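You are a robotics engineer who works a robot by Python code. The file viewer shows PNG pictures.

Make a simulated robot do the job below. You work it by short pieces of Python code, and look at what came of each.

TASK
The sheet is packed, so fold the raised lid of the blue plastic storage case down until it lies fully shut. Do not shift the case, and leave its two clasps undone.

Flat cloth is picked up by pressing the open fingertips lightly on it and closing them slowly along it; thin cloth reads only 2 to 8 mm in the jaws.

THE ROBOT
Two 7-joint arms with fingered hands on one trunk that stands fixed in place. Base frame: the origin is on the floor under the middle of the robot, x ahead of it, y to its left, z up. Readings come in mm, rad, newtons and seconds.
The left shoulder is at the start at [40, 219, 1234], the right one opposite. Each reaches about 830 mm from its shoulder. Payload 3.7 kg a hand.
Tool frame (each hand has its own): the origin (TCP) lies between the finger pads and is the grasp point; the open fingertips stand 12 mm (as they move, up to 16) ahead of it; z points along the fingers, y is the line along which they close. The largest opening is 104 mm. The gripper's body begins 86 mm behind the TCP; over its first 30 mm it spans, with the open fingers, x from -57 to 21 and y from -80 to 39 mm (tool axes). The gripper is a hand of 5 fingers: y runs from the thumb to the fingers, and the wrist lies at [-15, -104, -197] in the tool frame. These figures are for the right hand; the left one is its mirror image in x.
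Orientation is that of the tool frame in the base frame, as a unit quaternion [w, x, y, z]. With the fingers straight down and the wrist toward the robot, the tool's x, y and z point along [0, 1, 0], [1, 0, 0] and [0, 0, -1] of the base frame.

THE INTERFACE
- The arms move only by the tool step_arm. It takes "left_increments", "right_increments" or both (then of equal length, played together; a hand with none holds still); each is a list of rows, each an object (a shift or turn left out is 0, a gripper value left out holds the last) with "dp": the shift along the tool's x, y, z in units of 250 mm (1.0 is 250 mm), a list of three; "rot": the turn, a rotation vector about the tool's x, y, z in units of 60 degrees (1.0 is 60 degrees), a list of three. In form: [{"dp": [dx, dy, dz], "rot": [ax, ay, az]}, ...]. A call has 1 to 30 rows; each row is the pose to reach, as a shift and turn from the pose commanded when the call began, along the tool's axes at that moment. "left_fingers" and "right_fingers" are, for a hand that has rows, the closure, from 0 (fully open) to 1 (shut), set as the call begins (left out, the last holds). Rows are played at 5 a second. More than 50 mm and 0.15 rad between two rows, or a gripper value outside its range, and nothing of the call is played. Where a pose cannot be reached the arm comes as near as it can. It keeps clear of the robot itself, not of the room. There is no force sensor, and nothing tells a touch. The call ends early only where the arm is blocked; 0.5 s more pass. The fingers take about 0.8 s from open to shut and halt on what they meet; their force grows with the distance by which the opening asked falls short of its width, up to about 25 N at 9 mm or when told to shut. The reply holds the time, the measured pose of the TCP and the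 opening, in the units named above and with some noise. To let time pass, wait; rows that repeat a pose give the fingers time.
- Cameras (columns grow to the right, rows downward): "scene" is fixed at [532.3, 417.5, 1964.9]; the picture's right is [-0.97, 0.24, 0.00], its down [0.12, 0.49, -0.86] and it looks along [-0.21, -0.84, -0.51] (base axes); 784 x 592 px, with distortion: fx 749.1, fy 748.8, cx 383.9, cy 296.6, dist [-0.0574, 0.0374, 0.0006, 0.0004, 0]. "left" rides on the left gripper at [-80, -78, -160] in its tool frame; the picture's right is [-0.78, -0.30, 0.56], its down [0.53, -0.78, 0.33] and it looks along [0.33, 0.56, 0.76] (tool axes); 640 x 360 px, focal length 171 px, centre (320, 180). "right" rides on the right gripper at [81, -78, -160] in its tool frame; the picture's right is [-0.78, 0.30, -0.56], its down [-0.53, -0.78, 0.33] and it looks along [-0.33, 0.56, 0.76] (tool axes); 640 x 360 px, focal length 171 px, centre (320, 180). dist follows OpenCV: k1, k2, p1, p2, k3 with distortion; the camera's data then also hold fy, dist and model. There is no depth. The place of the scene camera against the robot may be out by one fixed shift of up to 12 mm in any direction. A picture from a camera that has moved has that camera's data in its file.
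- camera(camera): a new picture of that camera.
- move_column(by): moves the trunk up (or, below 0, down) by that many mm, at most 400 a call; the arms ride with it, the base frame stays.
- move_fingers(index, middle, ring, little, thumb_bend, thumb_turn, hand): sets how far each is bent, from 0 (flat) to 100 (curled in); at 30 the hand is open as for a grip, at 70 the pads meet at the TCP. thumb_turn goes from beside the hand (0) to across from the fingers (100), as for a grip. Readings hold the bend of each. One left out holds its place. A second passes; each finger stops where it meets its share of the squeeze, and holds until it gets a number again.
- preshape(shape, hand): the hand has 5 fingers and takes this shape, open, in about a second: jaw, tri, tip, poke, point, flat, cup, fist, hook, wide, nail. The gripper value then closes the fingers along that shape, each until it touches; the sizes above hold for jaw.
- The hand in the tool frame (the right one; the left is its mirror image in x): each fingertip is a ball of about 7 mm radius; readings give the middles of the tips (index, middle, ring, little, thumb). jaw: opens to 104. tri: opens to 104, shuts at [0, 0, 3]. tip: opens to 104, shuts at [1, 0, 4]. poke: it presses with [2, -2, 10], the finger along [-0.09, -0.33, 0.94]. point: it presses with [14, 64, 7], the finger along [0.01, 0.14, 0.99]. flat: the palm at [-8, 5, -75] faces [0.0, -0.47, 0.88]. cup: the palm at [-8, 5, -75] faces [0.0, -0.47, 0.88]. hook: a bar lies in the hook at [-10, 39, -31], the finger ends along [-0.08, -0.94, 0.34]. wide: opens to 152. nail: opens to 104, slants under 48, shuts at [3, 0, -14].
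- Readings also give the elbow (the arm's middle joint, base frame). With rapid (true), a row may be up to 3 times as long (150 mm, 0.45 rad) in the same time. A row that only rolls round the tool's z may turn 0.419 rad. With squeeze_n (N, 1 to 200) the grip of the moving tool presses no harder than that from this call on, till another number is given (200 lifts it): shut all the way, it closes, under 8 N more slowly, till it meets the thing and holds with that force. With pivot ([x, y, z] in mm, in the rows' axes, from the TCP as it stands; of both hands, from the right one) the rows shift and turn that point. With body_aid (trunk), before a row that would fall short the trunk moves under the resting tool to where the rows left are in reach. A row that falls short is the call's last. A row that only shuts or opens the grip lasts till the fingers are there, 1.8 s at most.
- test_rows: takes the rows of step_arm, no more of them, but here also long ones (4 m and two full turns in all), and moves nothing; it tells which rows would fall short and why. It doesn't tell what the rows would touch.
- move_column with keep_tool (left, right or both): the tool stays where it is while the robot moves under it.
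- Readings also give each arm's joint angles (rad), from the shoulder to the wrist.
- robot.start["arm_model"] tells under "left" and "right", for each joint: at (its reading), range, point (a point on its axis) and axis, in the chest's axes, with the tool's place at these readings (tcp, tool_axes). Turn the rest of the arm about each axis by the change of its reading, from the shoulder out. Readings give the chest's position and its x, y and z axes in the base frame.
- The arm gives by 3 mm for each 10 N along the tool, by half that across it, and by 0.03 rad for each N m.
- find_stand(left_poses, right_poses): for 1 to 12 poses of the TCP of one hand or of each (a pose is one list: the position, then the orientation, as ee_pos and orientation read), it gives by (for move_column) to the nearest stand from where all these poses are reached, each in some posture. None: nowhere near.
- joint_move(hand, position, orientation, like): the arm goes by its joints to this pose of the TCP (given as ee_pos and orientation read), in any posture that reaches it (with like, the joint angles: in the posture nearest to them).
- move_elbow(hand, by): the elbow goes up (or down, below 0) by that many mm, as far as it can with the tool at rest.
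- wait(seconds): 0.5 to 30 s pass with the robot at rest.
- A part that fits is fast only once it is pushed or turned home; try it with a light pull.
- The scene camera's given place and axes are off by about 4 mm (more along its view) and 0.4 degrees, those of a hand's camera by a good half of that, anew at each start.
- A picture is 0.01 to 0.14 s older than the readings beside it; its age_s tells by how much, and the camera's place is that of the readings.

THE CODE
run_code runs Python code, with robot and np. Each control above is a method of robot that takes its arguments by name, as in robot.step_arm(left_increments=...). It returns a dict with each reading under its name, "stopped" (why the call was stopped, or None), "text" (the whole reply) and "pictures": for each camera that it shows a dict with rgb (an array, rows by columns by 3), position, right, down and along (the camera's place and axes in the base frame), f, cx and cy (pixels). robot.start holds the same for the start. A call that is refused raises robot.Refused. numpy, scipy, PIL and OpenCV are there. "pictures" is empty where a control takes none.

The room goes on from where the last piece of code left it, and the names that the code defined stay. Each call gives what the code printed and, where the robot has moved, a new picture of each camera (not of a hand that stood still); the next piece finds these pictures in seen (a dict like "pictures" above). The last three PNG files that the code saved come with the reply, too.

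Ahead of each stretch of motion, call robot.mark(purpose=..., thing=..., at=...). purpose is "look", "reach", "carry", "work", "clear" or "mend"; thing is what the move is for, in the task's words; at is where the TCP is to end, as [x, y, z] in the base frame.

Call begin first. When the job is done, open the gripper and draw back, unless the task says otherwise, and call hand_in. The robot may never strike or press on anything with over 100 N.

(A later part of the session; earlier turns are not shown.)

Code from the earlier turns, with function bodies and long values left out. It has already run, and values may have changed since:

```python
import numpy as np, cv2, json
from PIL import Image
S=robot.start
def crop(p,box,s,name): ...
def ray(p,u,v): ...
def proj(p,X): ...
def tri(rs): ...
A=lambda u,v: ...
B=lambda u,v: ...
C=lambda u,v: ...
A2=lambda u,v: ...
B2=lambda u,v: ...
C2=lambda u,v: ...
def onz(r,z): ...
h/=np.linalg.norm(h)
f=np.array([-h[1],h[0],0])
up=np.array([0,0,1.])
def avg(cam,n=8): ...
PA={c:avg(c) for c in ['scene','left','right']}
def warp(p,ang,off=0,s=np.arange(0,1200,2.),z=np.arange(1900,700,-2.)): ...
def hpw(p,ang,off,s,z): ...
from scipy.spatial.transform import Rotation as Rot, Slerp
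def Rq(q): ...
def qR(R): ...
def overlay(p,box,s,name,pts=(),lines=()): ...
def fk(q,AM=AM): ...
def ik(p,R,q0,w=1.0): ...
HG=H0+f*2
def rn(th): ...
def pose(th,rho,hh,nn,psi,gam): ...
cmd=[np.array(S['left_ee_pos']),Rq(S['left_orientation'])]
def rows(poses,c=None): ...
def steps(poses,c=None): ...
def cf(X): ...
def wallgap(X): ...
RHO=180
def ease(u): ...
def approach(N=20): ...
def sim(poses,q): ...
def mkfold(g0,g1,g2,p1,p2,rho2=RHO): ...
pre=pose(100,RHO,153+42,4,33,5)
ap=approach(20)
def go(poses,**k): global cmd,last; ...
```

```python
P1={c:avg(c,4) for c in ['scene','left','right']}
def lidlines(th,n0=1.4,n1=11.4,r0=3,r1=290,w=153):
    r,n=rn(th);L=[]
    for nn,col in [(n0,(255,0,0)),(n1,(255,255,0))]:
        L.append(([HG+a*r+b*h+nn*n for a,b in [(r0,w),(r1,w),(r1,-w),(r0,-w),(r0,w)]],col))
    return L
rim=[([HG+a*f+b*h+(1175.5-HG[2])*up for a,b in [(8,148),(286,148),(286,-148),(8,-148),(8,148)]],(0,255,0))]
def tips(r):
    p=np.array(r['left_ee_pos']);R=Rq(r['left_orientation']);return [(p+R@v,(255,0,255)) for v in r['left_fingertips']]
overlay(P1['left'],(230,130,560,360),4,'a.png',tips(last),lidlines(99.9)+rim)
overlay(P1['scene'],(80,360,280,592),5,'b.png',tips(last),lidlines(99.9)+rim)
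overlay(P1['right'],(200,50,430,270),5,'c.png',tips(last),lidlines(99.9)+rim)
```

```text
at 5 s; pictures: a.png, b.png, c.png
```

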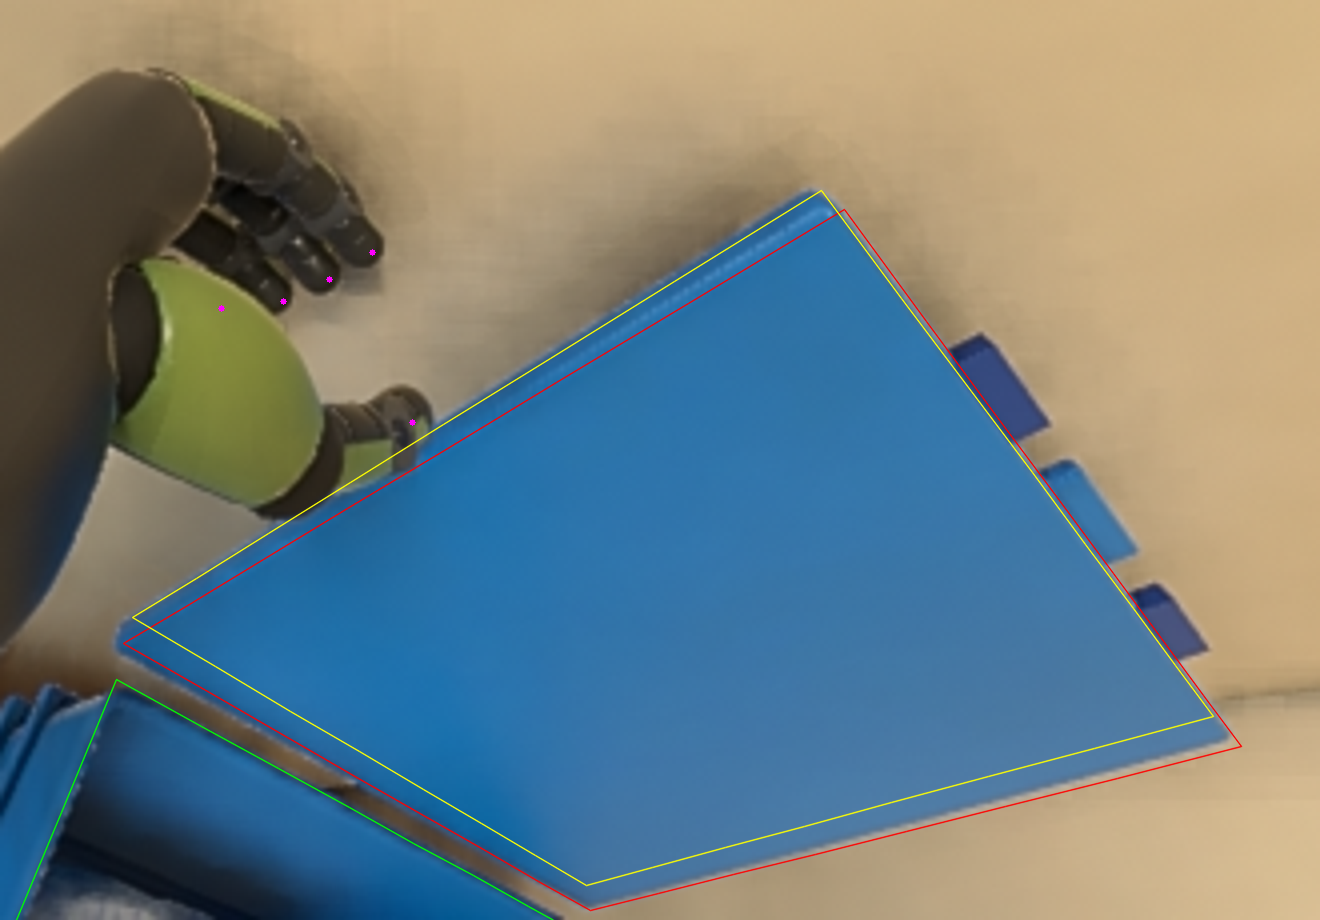

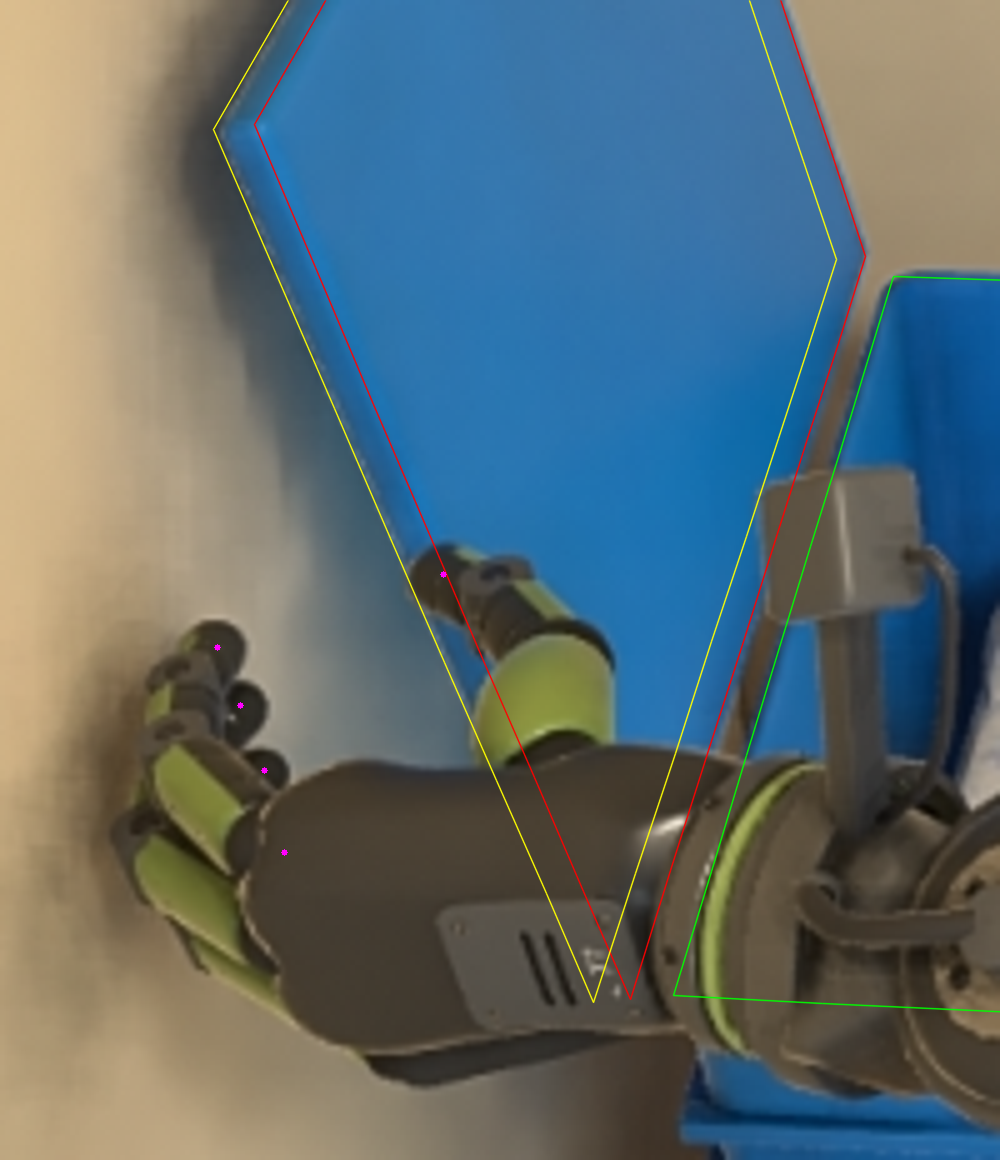

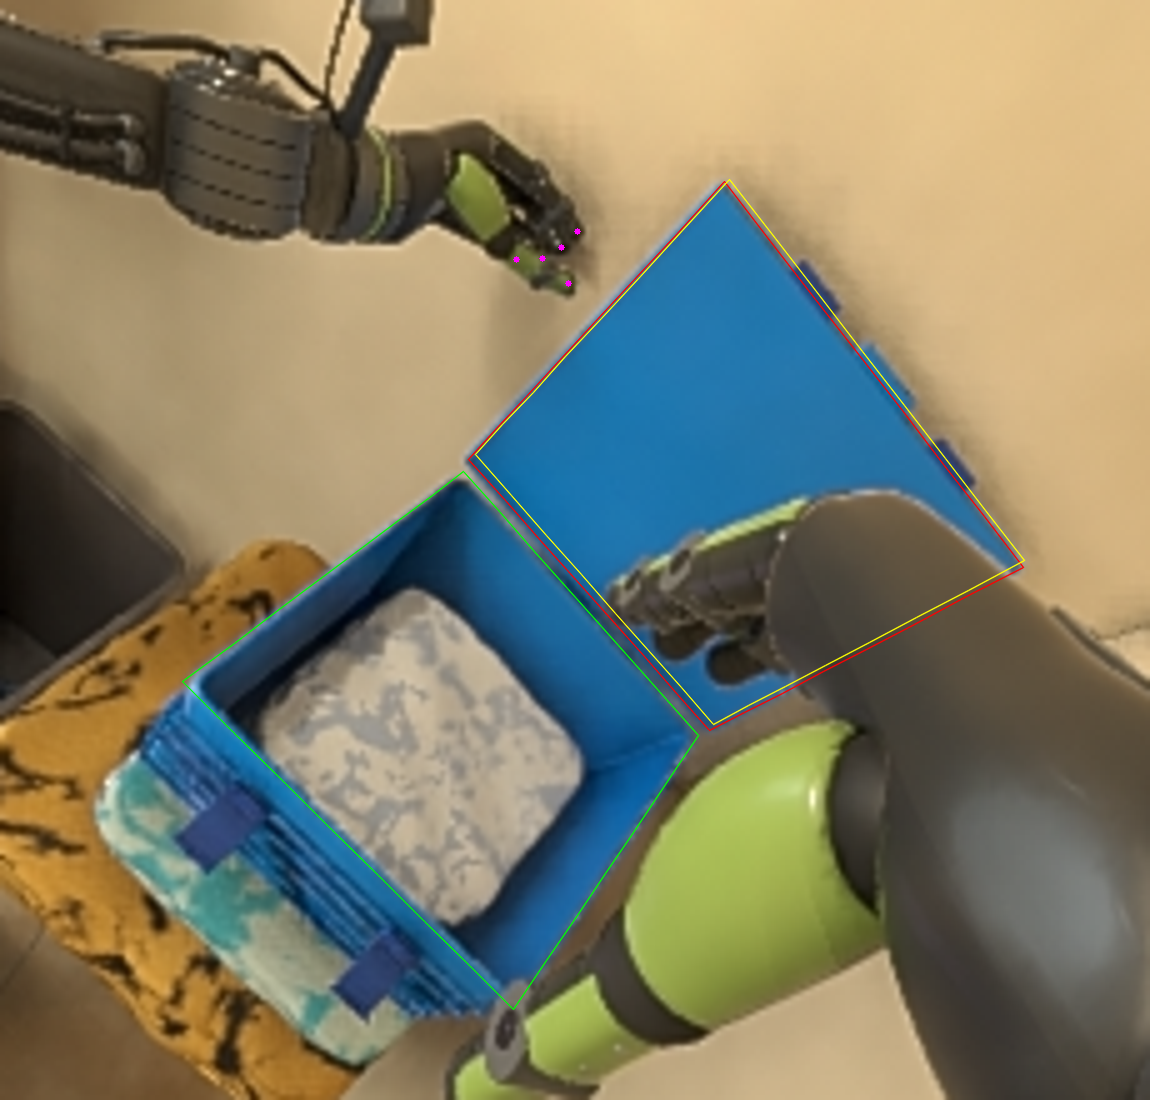

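```python
N=7
ins=[pose(100,RHO,np.interp(ease(i/N),[0,1],[195,125]),np.interp(i,[0,2],[4,2]),33,5) for i in range(1,N+1)]
print(steps(ins),robot.test_rows(left_increments=rows(ins))['text'].split('\n')[0])
robot.mark(purpose='reach',thing='raised lid of the blue plastic storage case',at=ins[-1][0].round().tolist())
go(ins);
```

```text
(np.float64(14.897959183673455), 4.0233410145918247e-16) every row is in reach
None
time: 6.9
left_ee_pos: [622.0, -316.1, 1353.8]
left_orientation: [0.491, 0.434, 0.63, -0.416]
left_gripper_width: 37.0
left_shape: jaw
left_bend: [56.0, 56.0, 56.0, 56.0, 55.0, 100.0]
left_fingertips: [[-5.9, 25.4, 3.9], [11.0, 25.5, 3.9], [27.2, 25.9, 0.3], [41.8, 28.3, -11.6], [-0.2, -25.7, 3.0]]
left_joint angles: [1.908, -0.34, -1.574, 0.723, 0.972, -0.56, 2.456]
left_elbow: [313.8, 94.6, 1330.0]
left joints allow a turn about the tool's z of: [0.698, -0.175]
trunk travel left (down, up): [-471.0, 0.0]
chest position: [1.6, -2.5, 1234.7]
chest axes: [[1.0, 0.0, -0.0014], [0.0, 1.0, 0.0025], [0.0014, -0.0025, 1.0]]
err [0.4 1.4 0.4] 0.27
tip f,h,z [-57.5 136.5 179.9]
tip f,h,z [-54.6 138.1 163.3]
tip f,h,z [-50.2 142.8 148. ]
tip f,h,z [-43.4 155.3 135.5]
tip f,h,z [-13.4 110.  179.5]
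at 7 s; pictures: scene, left
```

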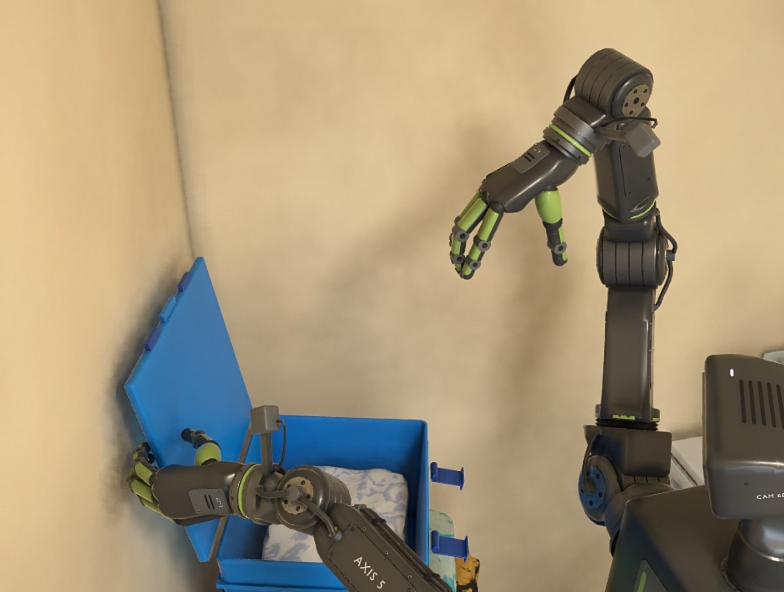

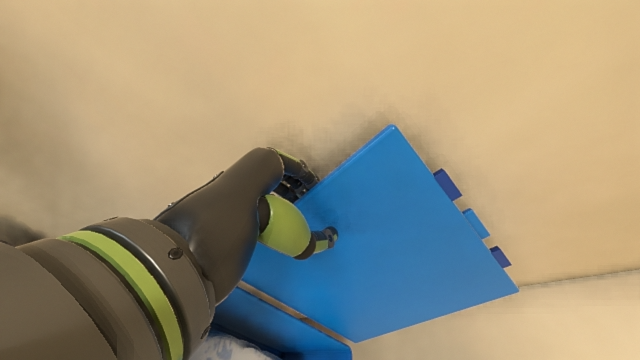

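```python
def intool(r,x,pp,R):
    o,d=r;o=R.T@(o-pp);d=R.T@d;return o+d*(x-o[0])/d[0]
for nm,u,v,x in [('tip',443,575,0),('IP',497,573,-9),('MCP',548,655,0),('base',553,752,0)]:
    print(nm,intool(ray(P1['scene'],80+u/5-.5,360+v/5-.5),x,np.array([645.2,-249.7,1352.6]),pre[1]).round(1))
TT=np.array([0,-21.5,3]);IT=np.array([-6,21,4]);MT=np.array([11,21,4])
def foldpose(th):
    psi=np.interp(th,[8,60,100],[-17,10,33]);gam=np.interp(th,[8,60,100],[40,28,5])
    hh=np.interp(th,[8,40,70,100],[136,132,129,125])
    return pose(th,RHO,hh,np.interp(th,[8,90,100],[4,3,2]),psi,gam)
N=26
ths=[100-(100-11)*(.3*u+.7*ease(u)) for u in np.arange(1,N+1)/N]
fo=[foldpose(t) for t in ths]
print(steps(fo))
q=np.array(last['left_joint angles'])
for t,(p,R) in zip(ths,fo):
    q,e=ik(p,R,q,2.);r,n=rn(t)
    L=lambda v:np.round([(p+R@v-HG)@r,(p+R@v-HG)@h,(p+R@v-HG)@n])
    print(round(t),'thumb',L(TT),'idx',L(IT),'mid',L(MT),'thz',round((p+R@TT)[2]-1175.5),q.round(2),fk(q)[2][3].round())
print(robot.test_rows(left_increments=rows(fo))['text'].split('\n')[0])
```

```text
tip [  0.  -25.6   2.9]
IP [ -9.  -35.5 -19.3]
MCP [  0.  -38.1 -44. ]
base [  0.  -29.9 -77.9]
(np.float64(14.445412533328286), 0.08551964399232892)
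99 thumb [179. 111. -14.] idx [187. 132.  22.] mid [170. 134.  22.] thz 180 [ 1.9  -0.35 -1.58  0.72  0.96 -0.54  2.45] [ 315.   93. 1329.]
97 thumb [178. 112. -15.] idx [187. 132.  22.] mid [170. 134.  22.] thz 180 [ 1.9  -0.31 -1.59  0.78  0.9  -0.52  2.49] [ 319.  102. 1330.]
95 thumb [178. 113. -15.] idx [187. 132.  23.] mid [170. 134.  23.] thz 180 [ 1.9  -0.28 -1.59  0.84  0.82 -0.51  2.53] [ 323.  113. 1330.]
92 thumb [178. 113. -15.] idx [187. 131.  23.] mid [170. 134.  23.] thz 179 [ 1.89 -0.24 -1.59  0.92  0.74 -0.5   2.56] [ 327.  124. 1329.]
89 thumb [178. 114. -15.] idx [187. 131.  24.] mid [170. 134.  24.] thz 178 [ 1.88 -0.2  -1.58  0.99  0.65 -0.49  2.59] [ 332.  136. 1327.]
85 thumb [177. 116. -15.] idx [187. 131.  24.] mid [170. 134.  24.] thz 177 [ 1.87 -0.17 -1.57  1.06  0.56 -0.48  2.6 ] [ 336.  148. 1324.]
82 thumb [177. 117. -16.] idx [187. 130.  24.] mid [171. 135.  24.] thz 174 [ 1.85 -0.13 -1.56  1.13  0.47 -0.48  2.61] [ 339.  159. 1321.]
78 thumb [177. 118. -16.] idx [187. 129.  24.] mid [171. 135.  24.] thz 170 [ 1.84 -0.09 -1.55  1.2   0.39 -0.47  2.6 ] [ 342.  170. 1317.]
74 thumb [177. 120. -16.] idx [187. 129.  24.] mid [171. 135.  24.] thz 166 [ 1.82 -0.06 -1.55  1.26  0.32 -0.47  2.59] [ 345.  181. 1314.]
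69 thumb [177. 121. -17.] idx [186. 128.  25.] mid [171. 135.  25.] thz 160 [ 1.82 -0.03 -1.55  1.33  0.25 -0.47  2.57] [ 347.  191. 1311.]
65 thumb [177. 123. -17.] idx [186. 128.  25.] mid [170. 135.  25.] thz 153 [ 1.81  0.   -1.55  1.39  0.18 -0.48  2.55] [ 348.  201. 1309.]
60 thumb [177. 124. -17.] idx [185. 127.  25.] mid [170. 135.  25.] thz 146 [ 1.81  0.03 -1.56  1.45  0.13 -0.49  2.52] [ 348.  209. 1308.]
56 thumb [177. 125. -17.] idx [185. 127.  25.] mid [170. 135.  25.] thz 137 [ 1.77  0.06 -1.55  1.51  0.04 -0.49  2.5 ] [ 351.  217. 1298.]
51 thumb [178. 127. -18.] idx [184. 126.  25.] mid [169. 135.  25.] thz 128 [ 1.74  0.08 -1.55  1.56 -0.04 -0.5   2.49] [ 353.  224. 1289.]
46 thumb [178. 128. -18.] idx [184. 126.  25.] mid [169. 135.  25.] thz 117 [ 1.71  0.1  -1.55  1.61 -0.12 -0.51  2.46] [ 354.  231. 1280.]
42 thumb [178. 129. -18.] idx [183. 125.  25.] mid [169. 134.  25.] thz 107 [ 1.69  0.12 -1.55  1.65 -0.19 -0.52  2.44] [ 355.  236. 1271.]
37 thumb [179. 130. -18.] idx [182. 125.  25.] mid [168. 134.  25.] thz 95 [ 1.66  0.13 -1.56  1.69 -0.26 -0.53  2.42] [ 355.  241. 1263.]
33 thumb [179. 132. -18.] idx [182. 125.  24.] mid [168. 135.  24.] thz 84 [ 1.64  0.14 -1.57  1.72 -0.32 -0.54  2.39] [ 356.  245. 1256.]
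29 thumb [180. 133. -18.] idx [181. 125.  24.] mid [167. 135.  24.] thz 73 [ 1.62  0.15 -1.58  1.75 -0.38 -0.55  2.37] [ 356.  248. 1249.]
26 thumb [180. 134. -18.] idx [181. 125.  24.] mid [167. 135.  24.] thz 63 [ 1.6   0.16 -1.59  1.77 -0.44 -0.56  2.35] [ 356.  250. 1243.]
22 thumb [180. 135. -18.] idx [180. 125.  24.] mid [167. 135.  24.] thz 52 [ 1.58  0.17 -1.61  1.79 -0.49 -0.57  2.33] [ 356.  252. 1237.]
19 thumb [181. 136. -18.] idx [180. 125.  24.] mid [166. 135.  24.] thz 43 [ 1.57  0.17 -1.62  1.81 -0.53 -0.58  2.31] [ 356.  253. 1231.]
16 thumb [181. 136. -18.] idx [179. 125.  24.] mid [166. 135.  24.] thz 35 [ 1.55  0.17 -1.63  1.82 -0.57 -0.6   2.29] [ 355.  254. 1227.]
14 thumb [181. 137. -18.] idx [179. 125.  23.] mid [166. 135.  23.] thz 28 [ 1.54  0.17 -1.65  1.82 -0.6  -0.61  2.28] [ 355.  255. 1223.]
12 thumb [182. 137. -18.] idx [179. 125.  23.] mid [166. 135.  23.] thz 22 [ 1.53  0.17 -1.65  1.83 -0.63 -0.61  2.26] [ 355.  255. 1220.]
11 thumb [182. 138. -18.] idx [179. 125.  23.] mid [166. 135.  23.] thz 18 [ 1.52  0.18 -1.66  1.83 -0.65 -0.62  2.26] [ 355.  255. 1217.]
every row is in reach
at 7 s; pictures: scene
```

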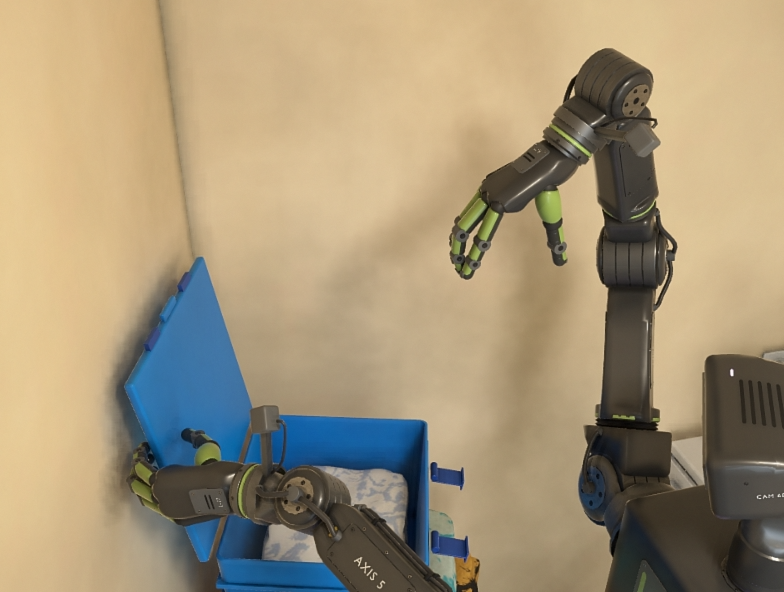

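```python
def foldpose(th):
    psi=np.interp(th,[8,60,100],[-24,8,33]);gam=np.interp(th,[8,60,100],[42,28,5])
    hh=np.interp(th,[8,40,70,100],[133,130,128,125])
    return pose(th,RHO,hh,np.interp(th,[8,90,100],[4,3,2]),psi,gam)
fo1=[foldpose(t) for t in [99.3,97.5,95,92,88.5,85,82,80]]
fo2=[foldpose(t) for t in np.linspace(76,10,16)]
print(steps(fo1),robot.test_rows(left_increments=rows(fo1+fo2))['text'].split('\n')[0])
robot.mark(purpose='work',thing='lid of the blue plastic storage case',at=fo1[-1][0].round().tolist())
go(fo1,left_fingers=0.74);
```

```text
(np.float64(10.958366030941535), 0.07458823714369359) every row is in reach
None
time: 9.0
left_ee_pos: [564.8, -295.6, 1354.5]
left_orientation: [0.524, 0.588, 0.504, -0.354]
left_gripper_width: 29.1
left_shape: jaw
left_bend: [60.0, 59.0, 59.0, 59.0, 58.0, 100.0]
left_fingertips: [[-6.4, 21.4, 3.8], [11.0, 20.8, 3.9], [26.8, 20.9, 0.0], [42.1, 23.1, -12.2], [-0.2, -22.3, 3.2]]
left_joint angles: [1.827, -0.093, -1.524, 1.176, 0.469, -0.468, 2.538]
left_elbow: [344.6, 170.0, 1315.1]
left joints allow a turn about the tool's z of: [1.396, -1.222]
trunk travel left (down, up): [-471.0, 0.0]
chest position: [1.5, -2.6, 1233.6]
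chest axes: [[1.0, 0.0, -0.0012], [0.0, 1.0, 0.002], [0.0012, -0.002, 1.0]]
err [1.4 2.1 0.2] 0.11
tip f,h,z [  7.7 131.4 188.8]
tip f,h,z [  5.3 136.  172.2]
tip f,h,z [  4.1 144.  158.1]
tip f,h,z [  4.3 160.  146.7]
tip f,h,z [ 46.5 119.  171.8]
at 9 s; pictures: scene, left
```

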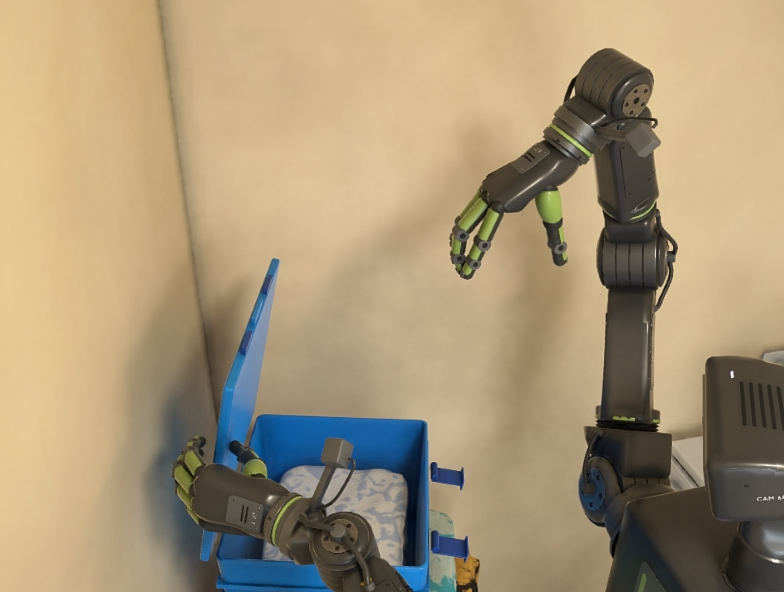

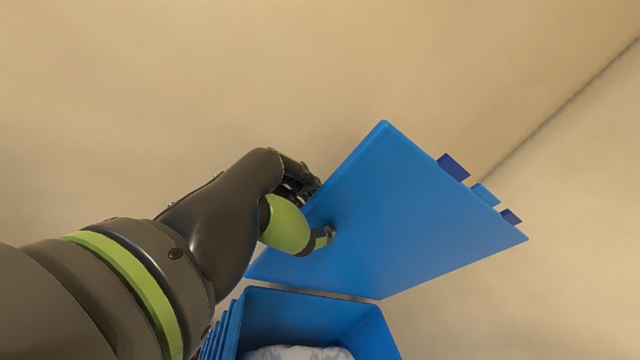

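```python
P2={c:avg(c,3) for c in ['scene','left']}
overlay(P2['left'],(190,100,550,360),3,'a.png',tips(last),lidlines(77.3)+rim)
overlay(P2['scene'],(150,240,450,592),3,'b.png',tips(last),lidlines(77.3)+rim)
p,R=foldpose(10)
q=np.array(last['left_joint angles'])
for t in np.linspace(76,10,16):
    q,e=ik(*foldpose(t),q,2.)
print(q.round(2),fk(q)[2][3].round())
for d in [-.6,-.3,.3,.6]:
    q0=q.copy();q0[2]+=d;q0[0]-=d;qq,e=ik(p,R,q0,.5);E=fk(qq)[2][3];print(qq.round(2),E.round(),np.linalg.norm(E[:2]-[385,372]).round())
```

```text
[ 1.64  0.16 -1.7   1.85 -0.39 -0.62  2.12] [ 355.  251. 1252.]
[ 1.88  0.1  -1.94  1.85 -0.51 -0.74  2.51] [ 344.  233. 1324.] 145.0
[ 1.75  0.14 -1.81  1.85 -0.46 -0.67  2.31] [ 352.  245. 1286.] 132.0
[ 1.54  0.17 -1.6   1.85 -0.31 -0.58  1.94] [ 355.  253. 1222.] 123.0
[ 1.45  0.17 -1.51  1.85 -0.24 -0.56  1.78] [ 353.  253. 1197.] 123.0
at 9 s; pictures: a.png, b.png
```

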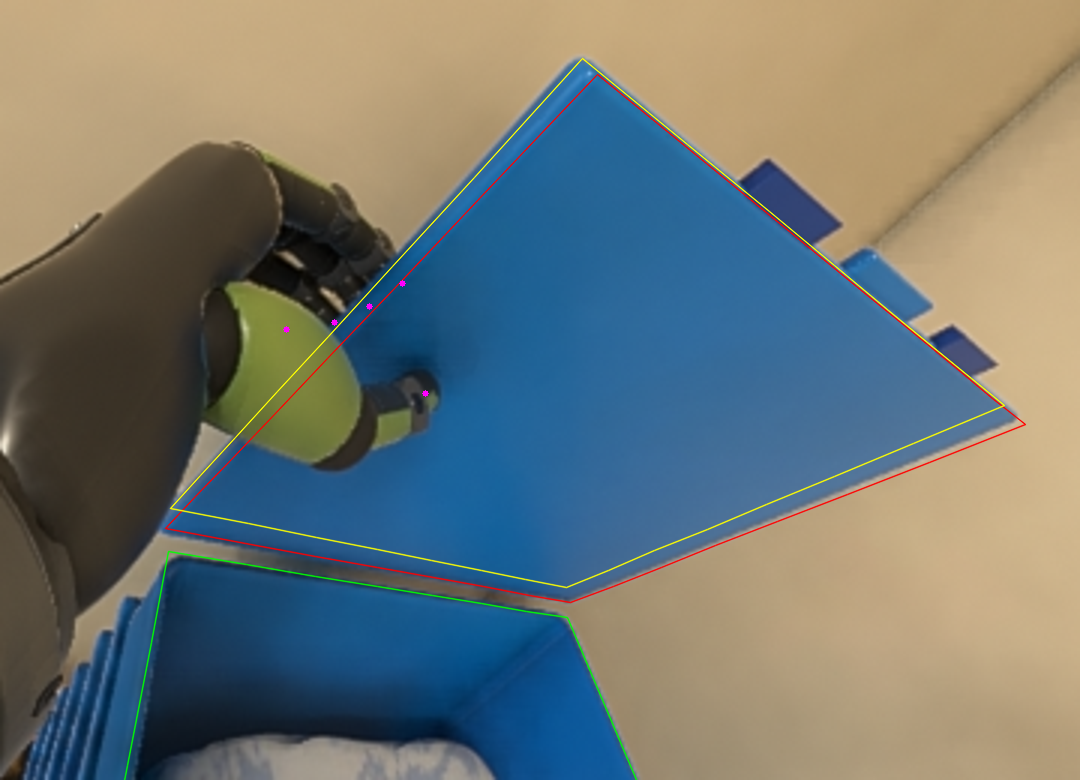

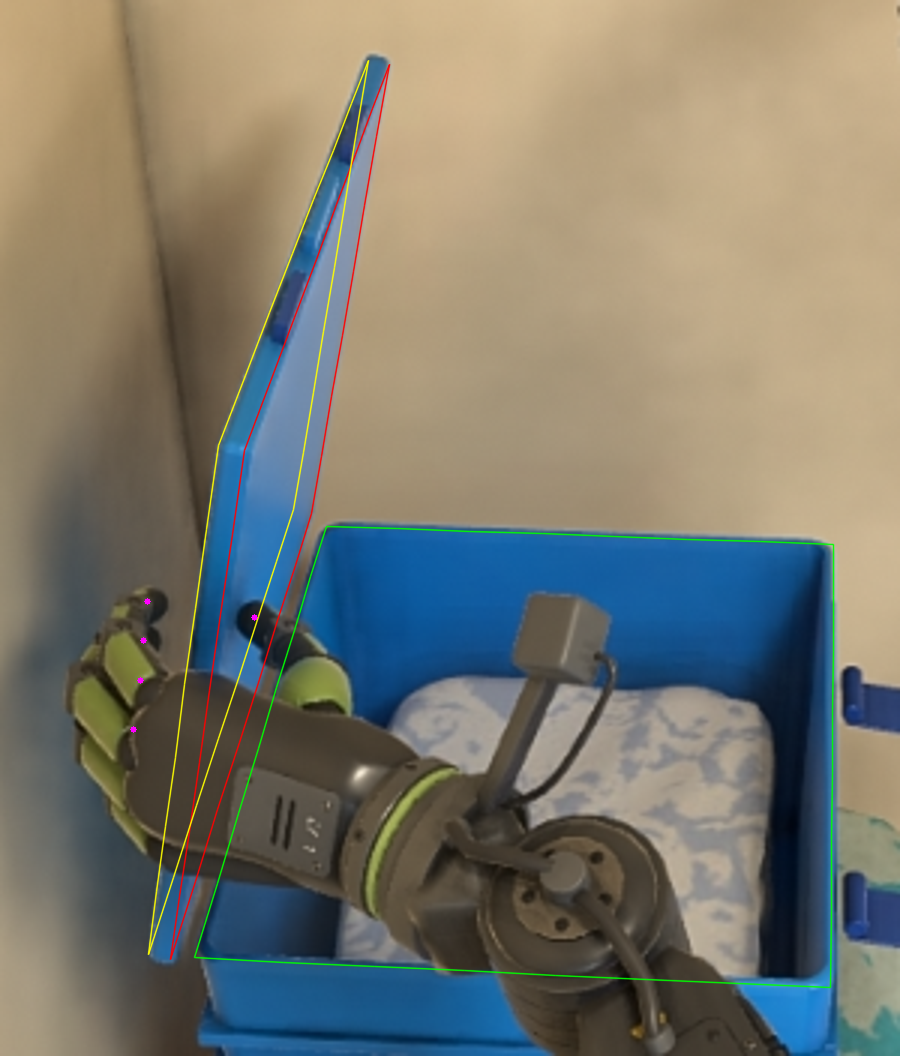

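```python
N=24
fo2=[foldpose(80-70*(.3*u+.7*ease(u))) for u in np.arange(1,N+1)/N]
print(steps(fo2));t=robot.test_rows(left_increments=rows(fo2))['text'];print(t)
if t.startswith('every row'):
    robot.mark(purpose='work',thing='lid of the blue plastic storage case',at=fo2[-1][0].round().tolist())
    go(fo2)
    P3={c:avg(c,3) for c in ['scene','left','right']}
    overlay(P3['left'],(220,110,520,330),4,'a.png',tips(last),rim)
    overlay(P3['right'],(200,110,370,270),6,'b.png',tips(last),rim)
```

```text
(np.float64(12.302657127771882), 0.06580089976947735)
every row is in reach
left fingertips at the last pose, as now bent (base frame): [[426.0, -261.0, 1229.0], [441.0, -254.0, 1227.0], [454.0, -244.0, 1227.0], [466.0, -228.0, 1232.0], [418.0, -241.0, 1192.0]]
None
time: 14.1
left_ee_pos: [424.7, -246.9, 1211.1]
left_orientation: [0.506, 0.832, 0.22, 0.056]
left_gripper_width: 27.1
left_shape: jaw
left_bend: [60.0, 59.0, 59.0, 59.0, 60.0, 100.0]
left_fingertips: [[-6.4, 21.4, 3.8], [11.0, 20.8, 3.9], [26.8, 20.9, 0.0], [42.1, 23.1, -12.2], [0.4, -21.4, 3.3]]
left_joint angles: [1.644, 0.173, -1.703, 1.869, -0.398, -0.639, 2.133]
left_elbow: [357.0, 253.9, 1253.8]
left joints allow a turn about the tool's z of: [5.411, -2.443]
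trunk travel left (down, up): [-471.0, 0.0]
chest position: [1.7, -2.2, 1233.4]
chest axes: [[1.0, 0.0, -0.0014], [0.0, 1.0, 0.0016], [0.0014, -0.0016, 1.0]]
err [ 1.5  2.1 -0.6] 0.48
tip f,h,z [169.6 122.3  52.1]
tip f,h,z [157.  134.   49.3]
tip f,h,z [147.4 147.2  49.2]
tip f,h,z [141.9 165.1  55. ]
tip f,h,z [182.4 139.3  14.4]
at 14 s; pictures: scene, left, a.png, b.png
```

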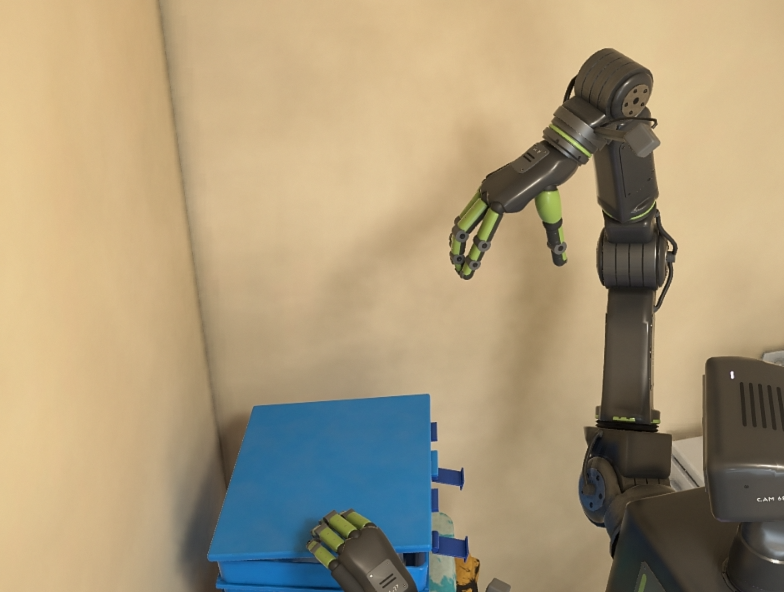

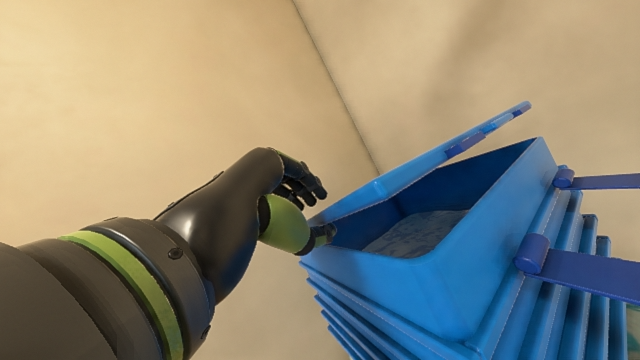

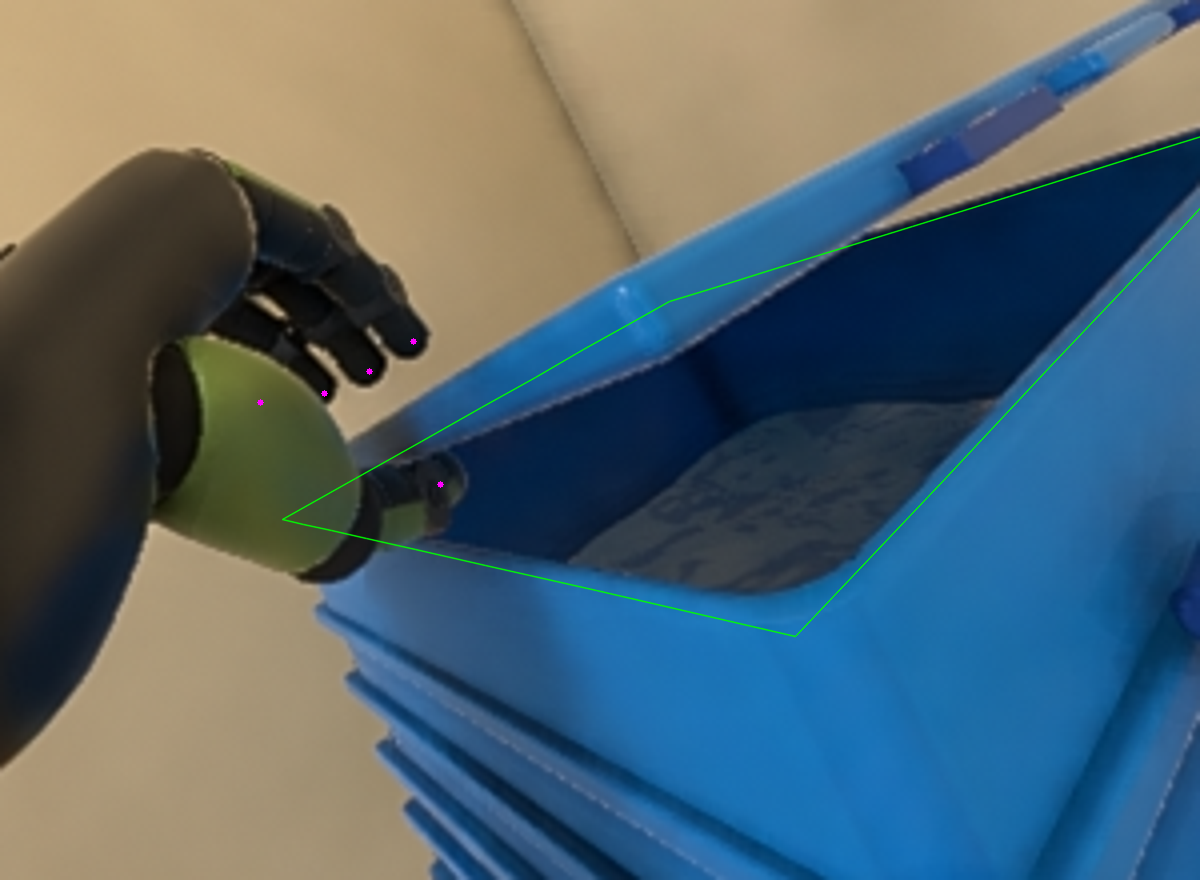

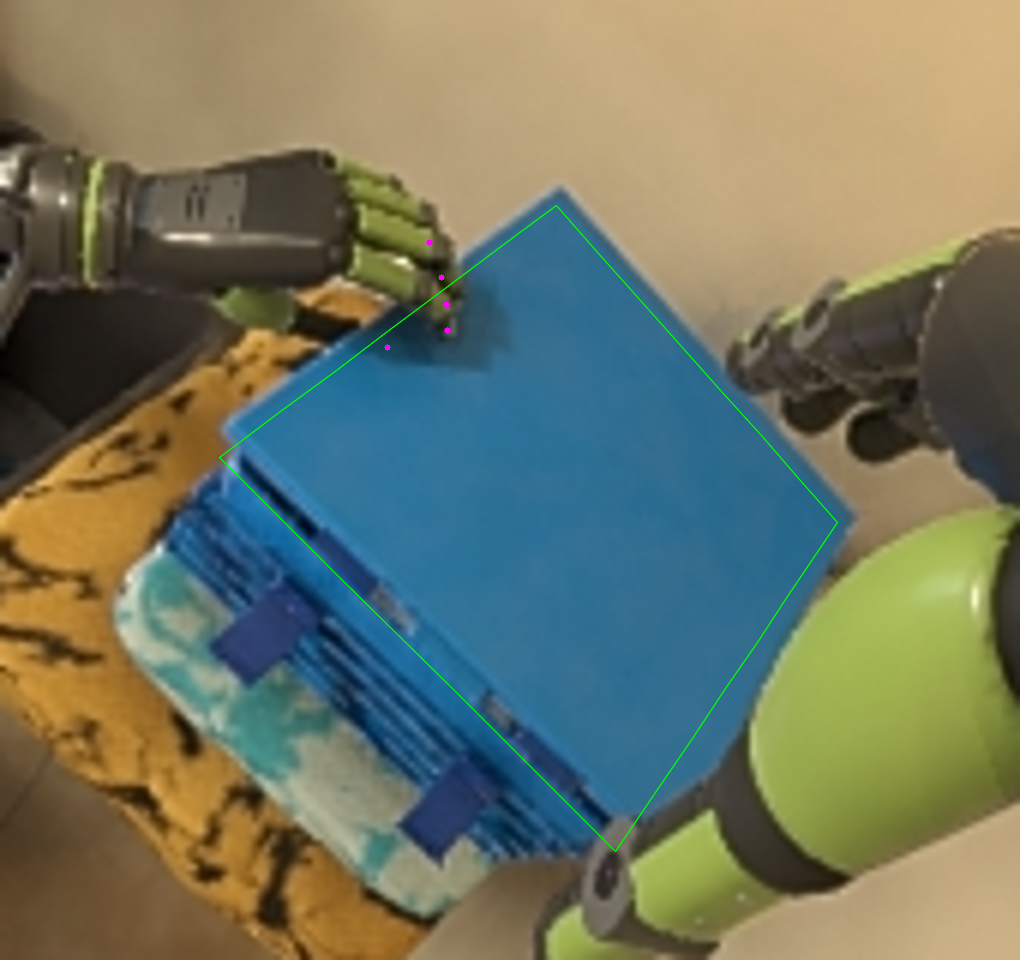

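```python
pE,RE=cmd[0].copy(),cmd[1].copy()
path=[(141,1190),(145,1188.5),(149,1188),(153,1187),(156,1185),(158.5,1182),(160,1179),(161.5,1176.5),(164,1175),(169,1175),(176,1175)]
fin=[(pE+(a-139.3)*h+(z-1190.9)*up,RE) for a,z in path]
t=robot.test_rows(left_increments=rows(fin))['text'];print(t)
q=np.array(last['left_joint angles'])
for p,R in fin:q,e=ik(p,R,q,2.)
print('elbow',fk(q)[2][3].round())
if t.startswith('every row'):
    robot.mark(purpose='work',thing='lid of the blue plastic storage case',at=fin[-1][0].round().tolist())
    go(fin)
    P4={c:avg(c,3) for c in ['scene','left','right']}
    overlay(P4['left'],(220,90,640,360),3,'a.png',tips(last),[])
    overlay(P4['scene'],(190,390,490,592),4,'b.png',[],lidlines(0)+rim)
```

```text
every row is in reach
left fingertips at the last pose, as now bent (base frame): [[437.0, -226.0, 1213.0], [452.0, -219.0, 1211.0], [465.0, -209.0, 1211.0], [476.0, -193.0, 1216.0], [429.0, -206.0, 1176.0]]
elbow [ 350.  286. 1237.]
None
time: 16.7
left_ee_pos: [434.5, -213.2, 1196.5]
left_orientation: [0.505, 0.833, 0.221, 0.054]
left_gripper_width: 27.3
left_shape: jaw
left_bend: [60.0, 59.0, 59.0, 59.0, 60.0, 100.0]
left_fingertips: [[-6.4, 21.4, 3.8], [11.0, 20.8, 3.9], [26.8, 20.9, 0.0], [42.1, 23.1, -12.2], [0.4, -21.4, 3.3]]
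left_joint angles: [1.59, 0.284, -1.7, 1.918, -0.476, -0.581, 2.154]
left_elbow: [352.0, 288.2, 1237.8]
left joints allow a turn about the tool's z of: [5.236, -2.443]
trunk travel left (down, up): [-471.0, 0.0]
chest position: [1.8, -1.3, 1233.4]
chest axes: [[1.0, 0.0, -0.0012], [0.0, 1.0, 0.0011], [0.0012, -0.0011, 1.0]]
err [0.7 0.7 0.7] 0.36
tip f,h,z [169.9 157.4  37.5]
tip f,h,z [157.3 169.1  34.6]
tip f,h,z [147.8 182.2  34.5]
tip f,h,z [142.2 200.2  40.3]
tip f,h,z [182.9 174.4  -0.2]
at 17 s; pictures: scene, left, a.png, b.png
```

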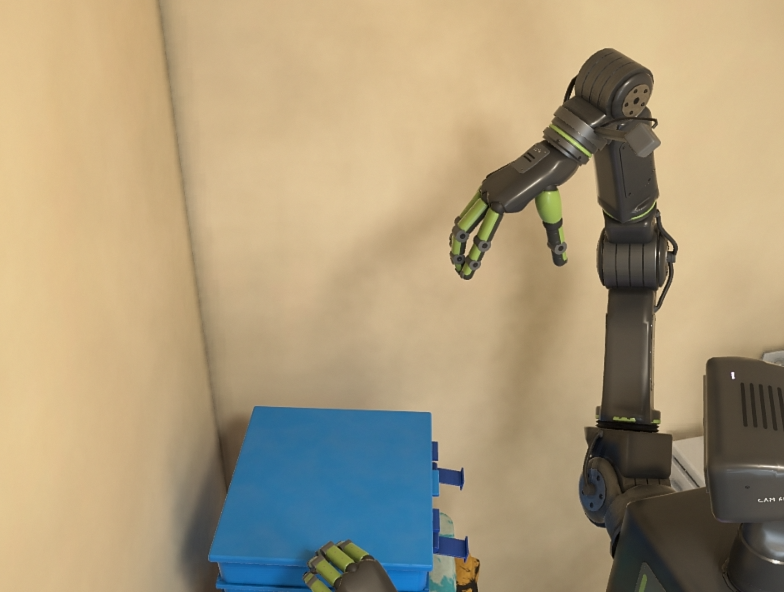

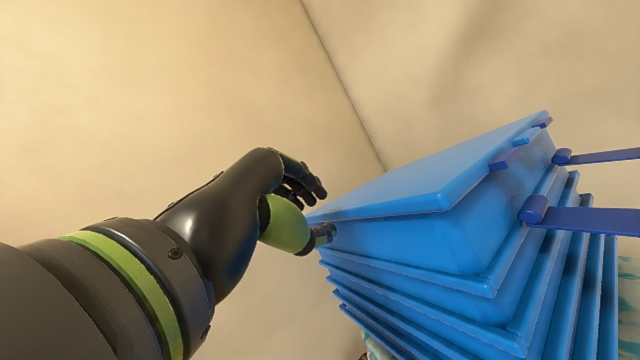

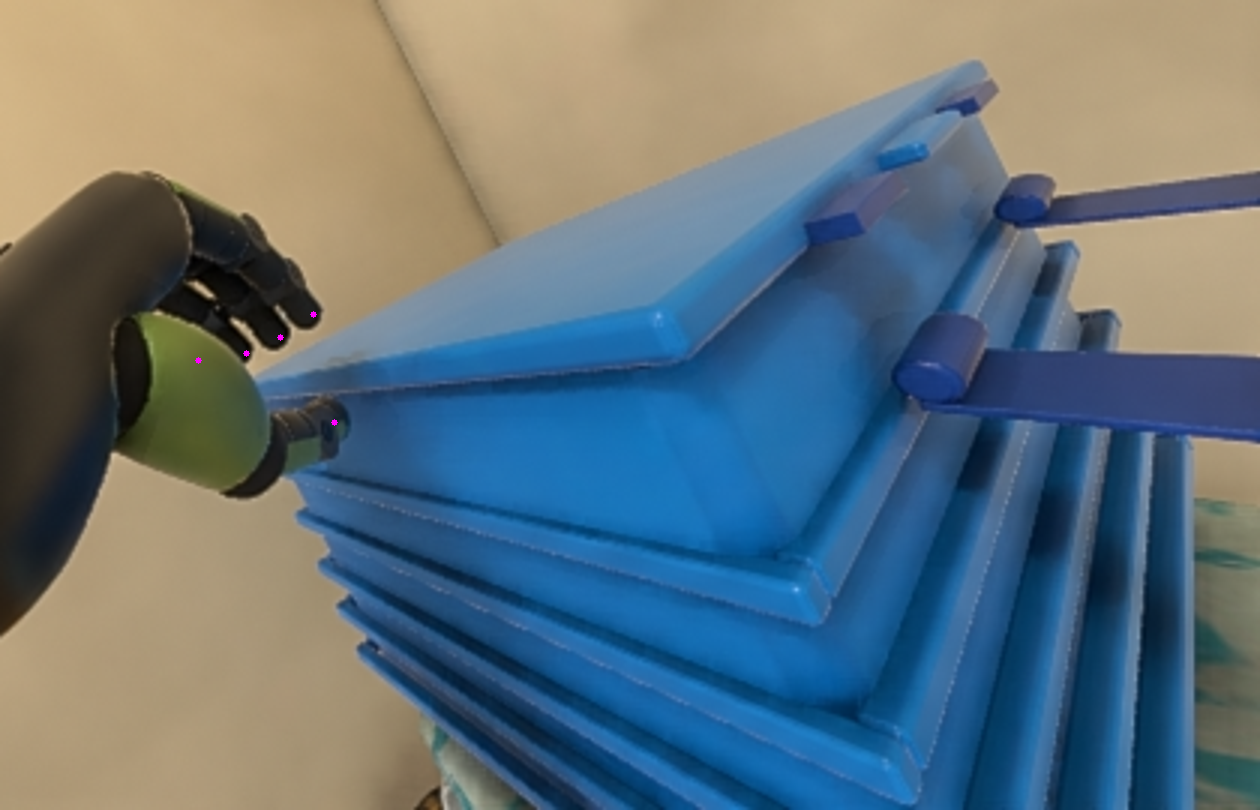

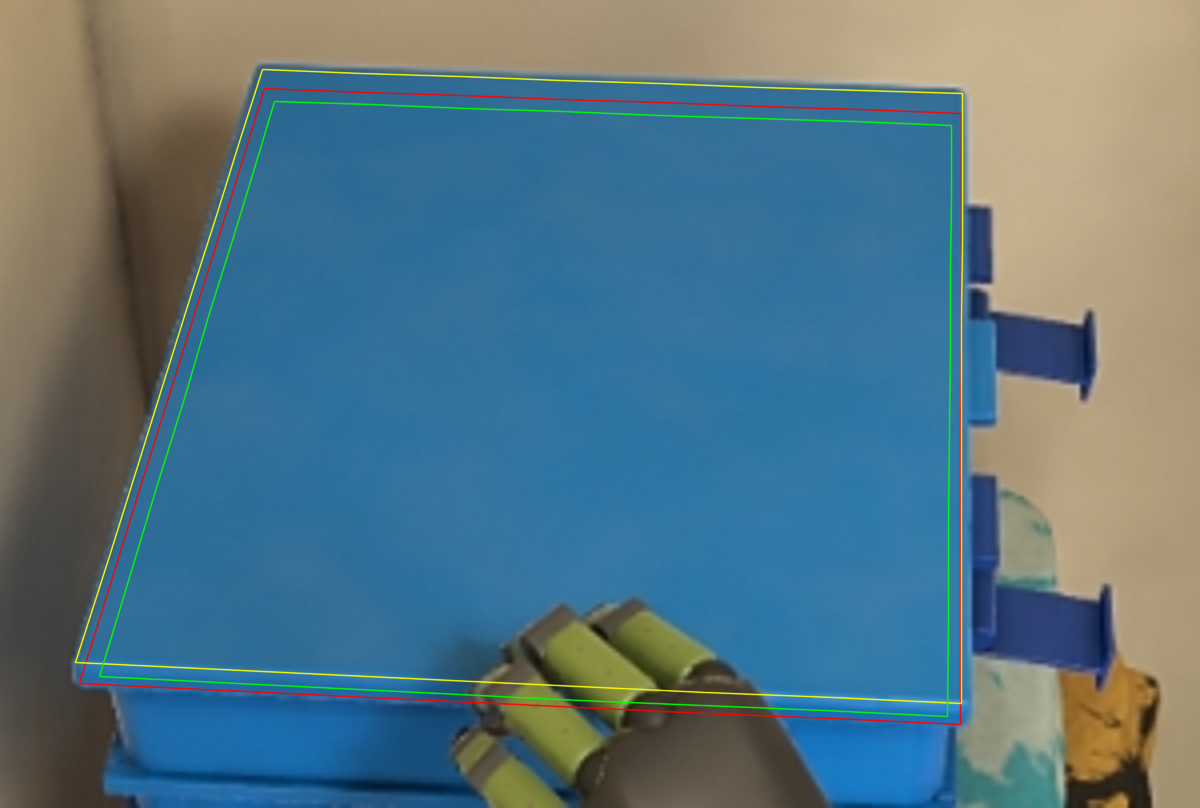

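```python
p0,R0=cmd[0].copy(),cmd[1].copy()
p1=p0+np.array([5,22,185]);R1=pose(10,RHO,133,4,-45,38)[1]
sl=Slerp([0,1],Rot.from_matrix([R0,R1]));N=10
out=[]
for i in range(1,N+1):
    u=.25*i/N+.75*ease(i/N);out.append((p0+(p1-p0)*u,sl(u).as_matrix()))
q=np.array(last['left_joint angles']);ds=[]
for p,R in out:
    q,e=ik(p,R,q,2.);E=fk(q)[2][3];ds.append(np.linalg.norm(E[:2]-[400,385]));print(E.round(),round(ds[-1]),cf(p+R@[0,-60,2]).round(),cf(p+R@TT).round())
print(steps(out),robot.test_rows(left_increments=rows(out))['text'].split('\n')[0])
```

```text
[ 350.  287. 1250.] 110 [201. 187. -25.] [184. 175.   8.]
[ 347.  289. 1275.] 110 [202. 191.  -8.] [185. 177.  23.]
[ 340.  291. 1308.] 112 [203. 195.  13.] [185. 181.  44.]
[ 329.  291. 1345.] 118 [205. 200.  38.] [186. 184.  68.]
[ 312.  289. 1382.] 130 [206. 205.  65.] [187. 188.  94.]
[ 292.  285. 1416.] 147 [207. 211.  92.] [187. 192. 119.]
[ 271.  278. 1444.] 167 [209. 215. 118.] [188. 196. 143.]
[ 254.  270. 1463.] 186 [210. 220. 140.] [189. 199. 164.]
[ 242.  263. 1475.] 199 [210. 223. 156.] [189. 201. 180.]
[ 236.  259. 1480.] 206 [211. 224. 165.] [189. 202. 189.]
(np.float64(25.346401401382487), 0.0533959251933623) every row is in reach
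at 17 s; pictures: scene
```

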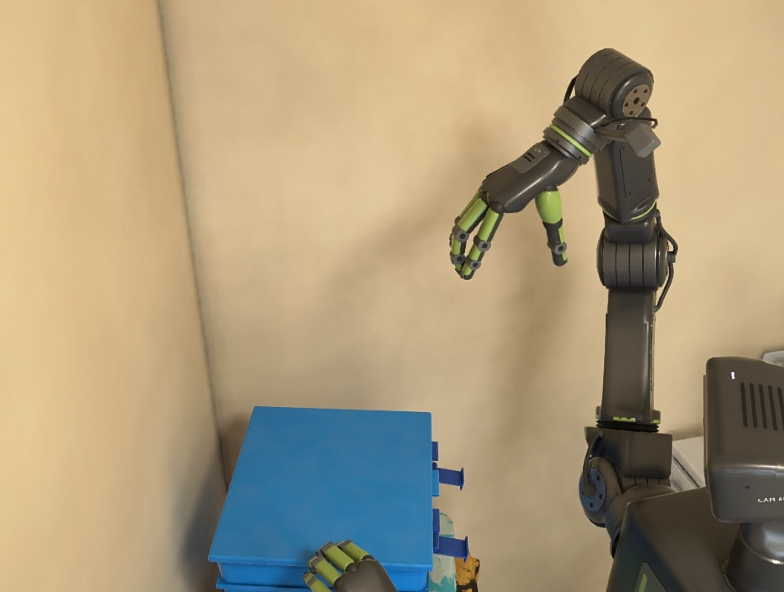

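```python
p1=p0+np.array([5,12,185])
out=[]
for i in range(1,N+1):
    u=.25*i/N+.75*ease(i/N);out.append((p0+(p1-p0)*u,sl(u).as_matrix()))
robot.mark(purpose='clear',thing='lid of the blue plastic storage case',at=p1.round().tolist())
go(out,left_fingers=0.0)
P5={c:avg(c,3) for c in ['scene','left','right']}
def cr(p,box,s):
    im=Image.fromarray(p['rgb'].astype(np.uint8)).crop(box);return np.array(im.resize((im.width*s,im.height*s),Image.BICUBIC))
Image.fromarray(np.vstack([cr(PA['scene'],(190,390,500,592),3),cr(P4['scene'],(190,390,500,592),3)])).save('a.png')
overlay(P5['right'],(200,110,370,280),6,'b.png',[],lidlines(0))
overlay(P5['left'],(280,60,640,360),3,'c.png',[],lidlines(0))
for nm,box in [('clasp+y',(442,528,472,562)),('clasp-y',(442,462,470,492)),('rib',(212,574,260,592))]:
    a=PA['scene']['rgb'][box[1]:box[3],box[0]:box[2]].astype(np.float32);b=P4['scene']['rgb'].astype(np.float32)
    m=cv2.matchTemplate(b,a,cv2.TM_CCOEFF_NORMED);y,x=np.unravel_index(m.argmax(),m.shape);print(nm,x-box[0],y-box[1],m.max().round(3))
```

```text
None
time: 19.3
left_ee_pos: [438.6, -199.7, 1381.8]
left_orientation: [0.335, 0.921, 0.2, -0.002]
left_gripper_width: 103.8
left_shape: jaw
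left_bend: [30.0, 30.0, 30.0, 33.0, 30.0, 97.0]
left_fingertips: [[-6.5, 59.0, 3.2], [11.1, 59.2, 4.0], [28.1, 59.8, -0.4], [42.5, 54.0, -17.7], [0.2, -59.2, 2.4]]
left_joint angles: [2.525, 0.154, -2.066, 1.52, 0.332, 0.213, 2.309]
left_elbow: [230.7, 248.6, 1488.8]
left joints allow a turn about the tool's z of: [1.396, -0.524]
trunk travel left (down, up): [-471.0, 0.0]
chest position: [2.3, -2.6, 1236.5]
chest axes: [[1.0, 0.0, -0.0009], [0.0, 1.0, 0.0015], [0.0009, -0.0015, 1.0]]
err [-0.2  2.2  1. ] 0.39
tip f,h,z [147.4 145.8 240.1]
tip f,h,z [133.4 156.1 237.1]
tip f,h,z [121.3 168.7 238.6]
tip f,h,z [118.6 190.4 246.4]
tip f,h,z [208.2 216.3 166.9]
clasp+y 0 0 0.988
clasp-y 0 0 0.994
rib 0 0 0.992
at 19 s; pictures: scene, left, a.png, b.png, c.png
```

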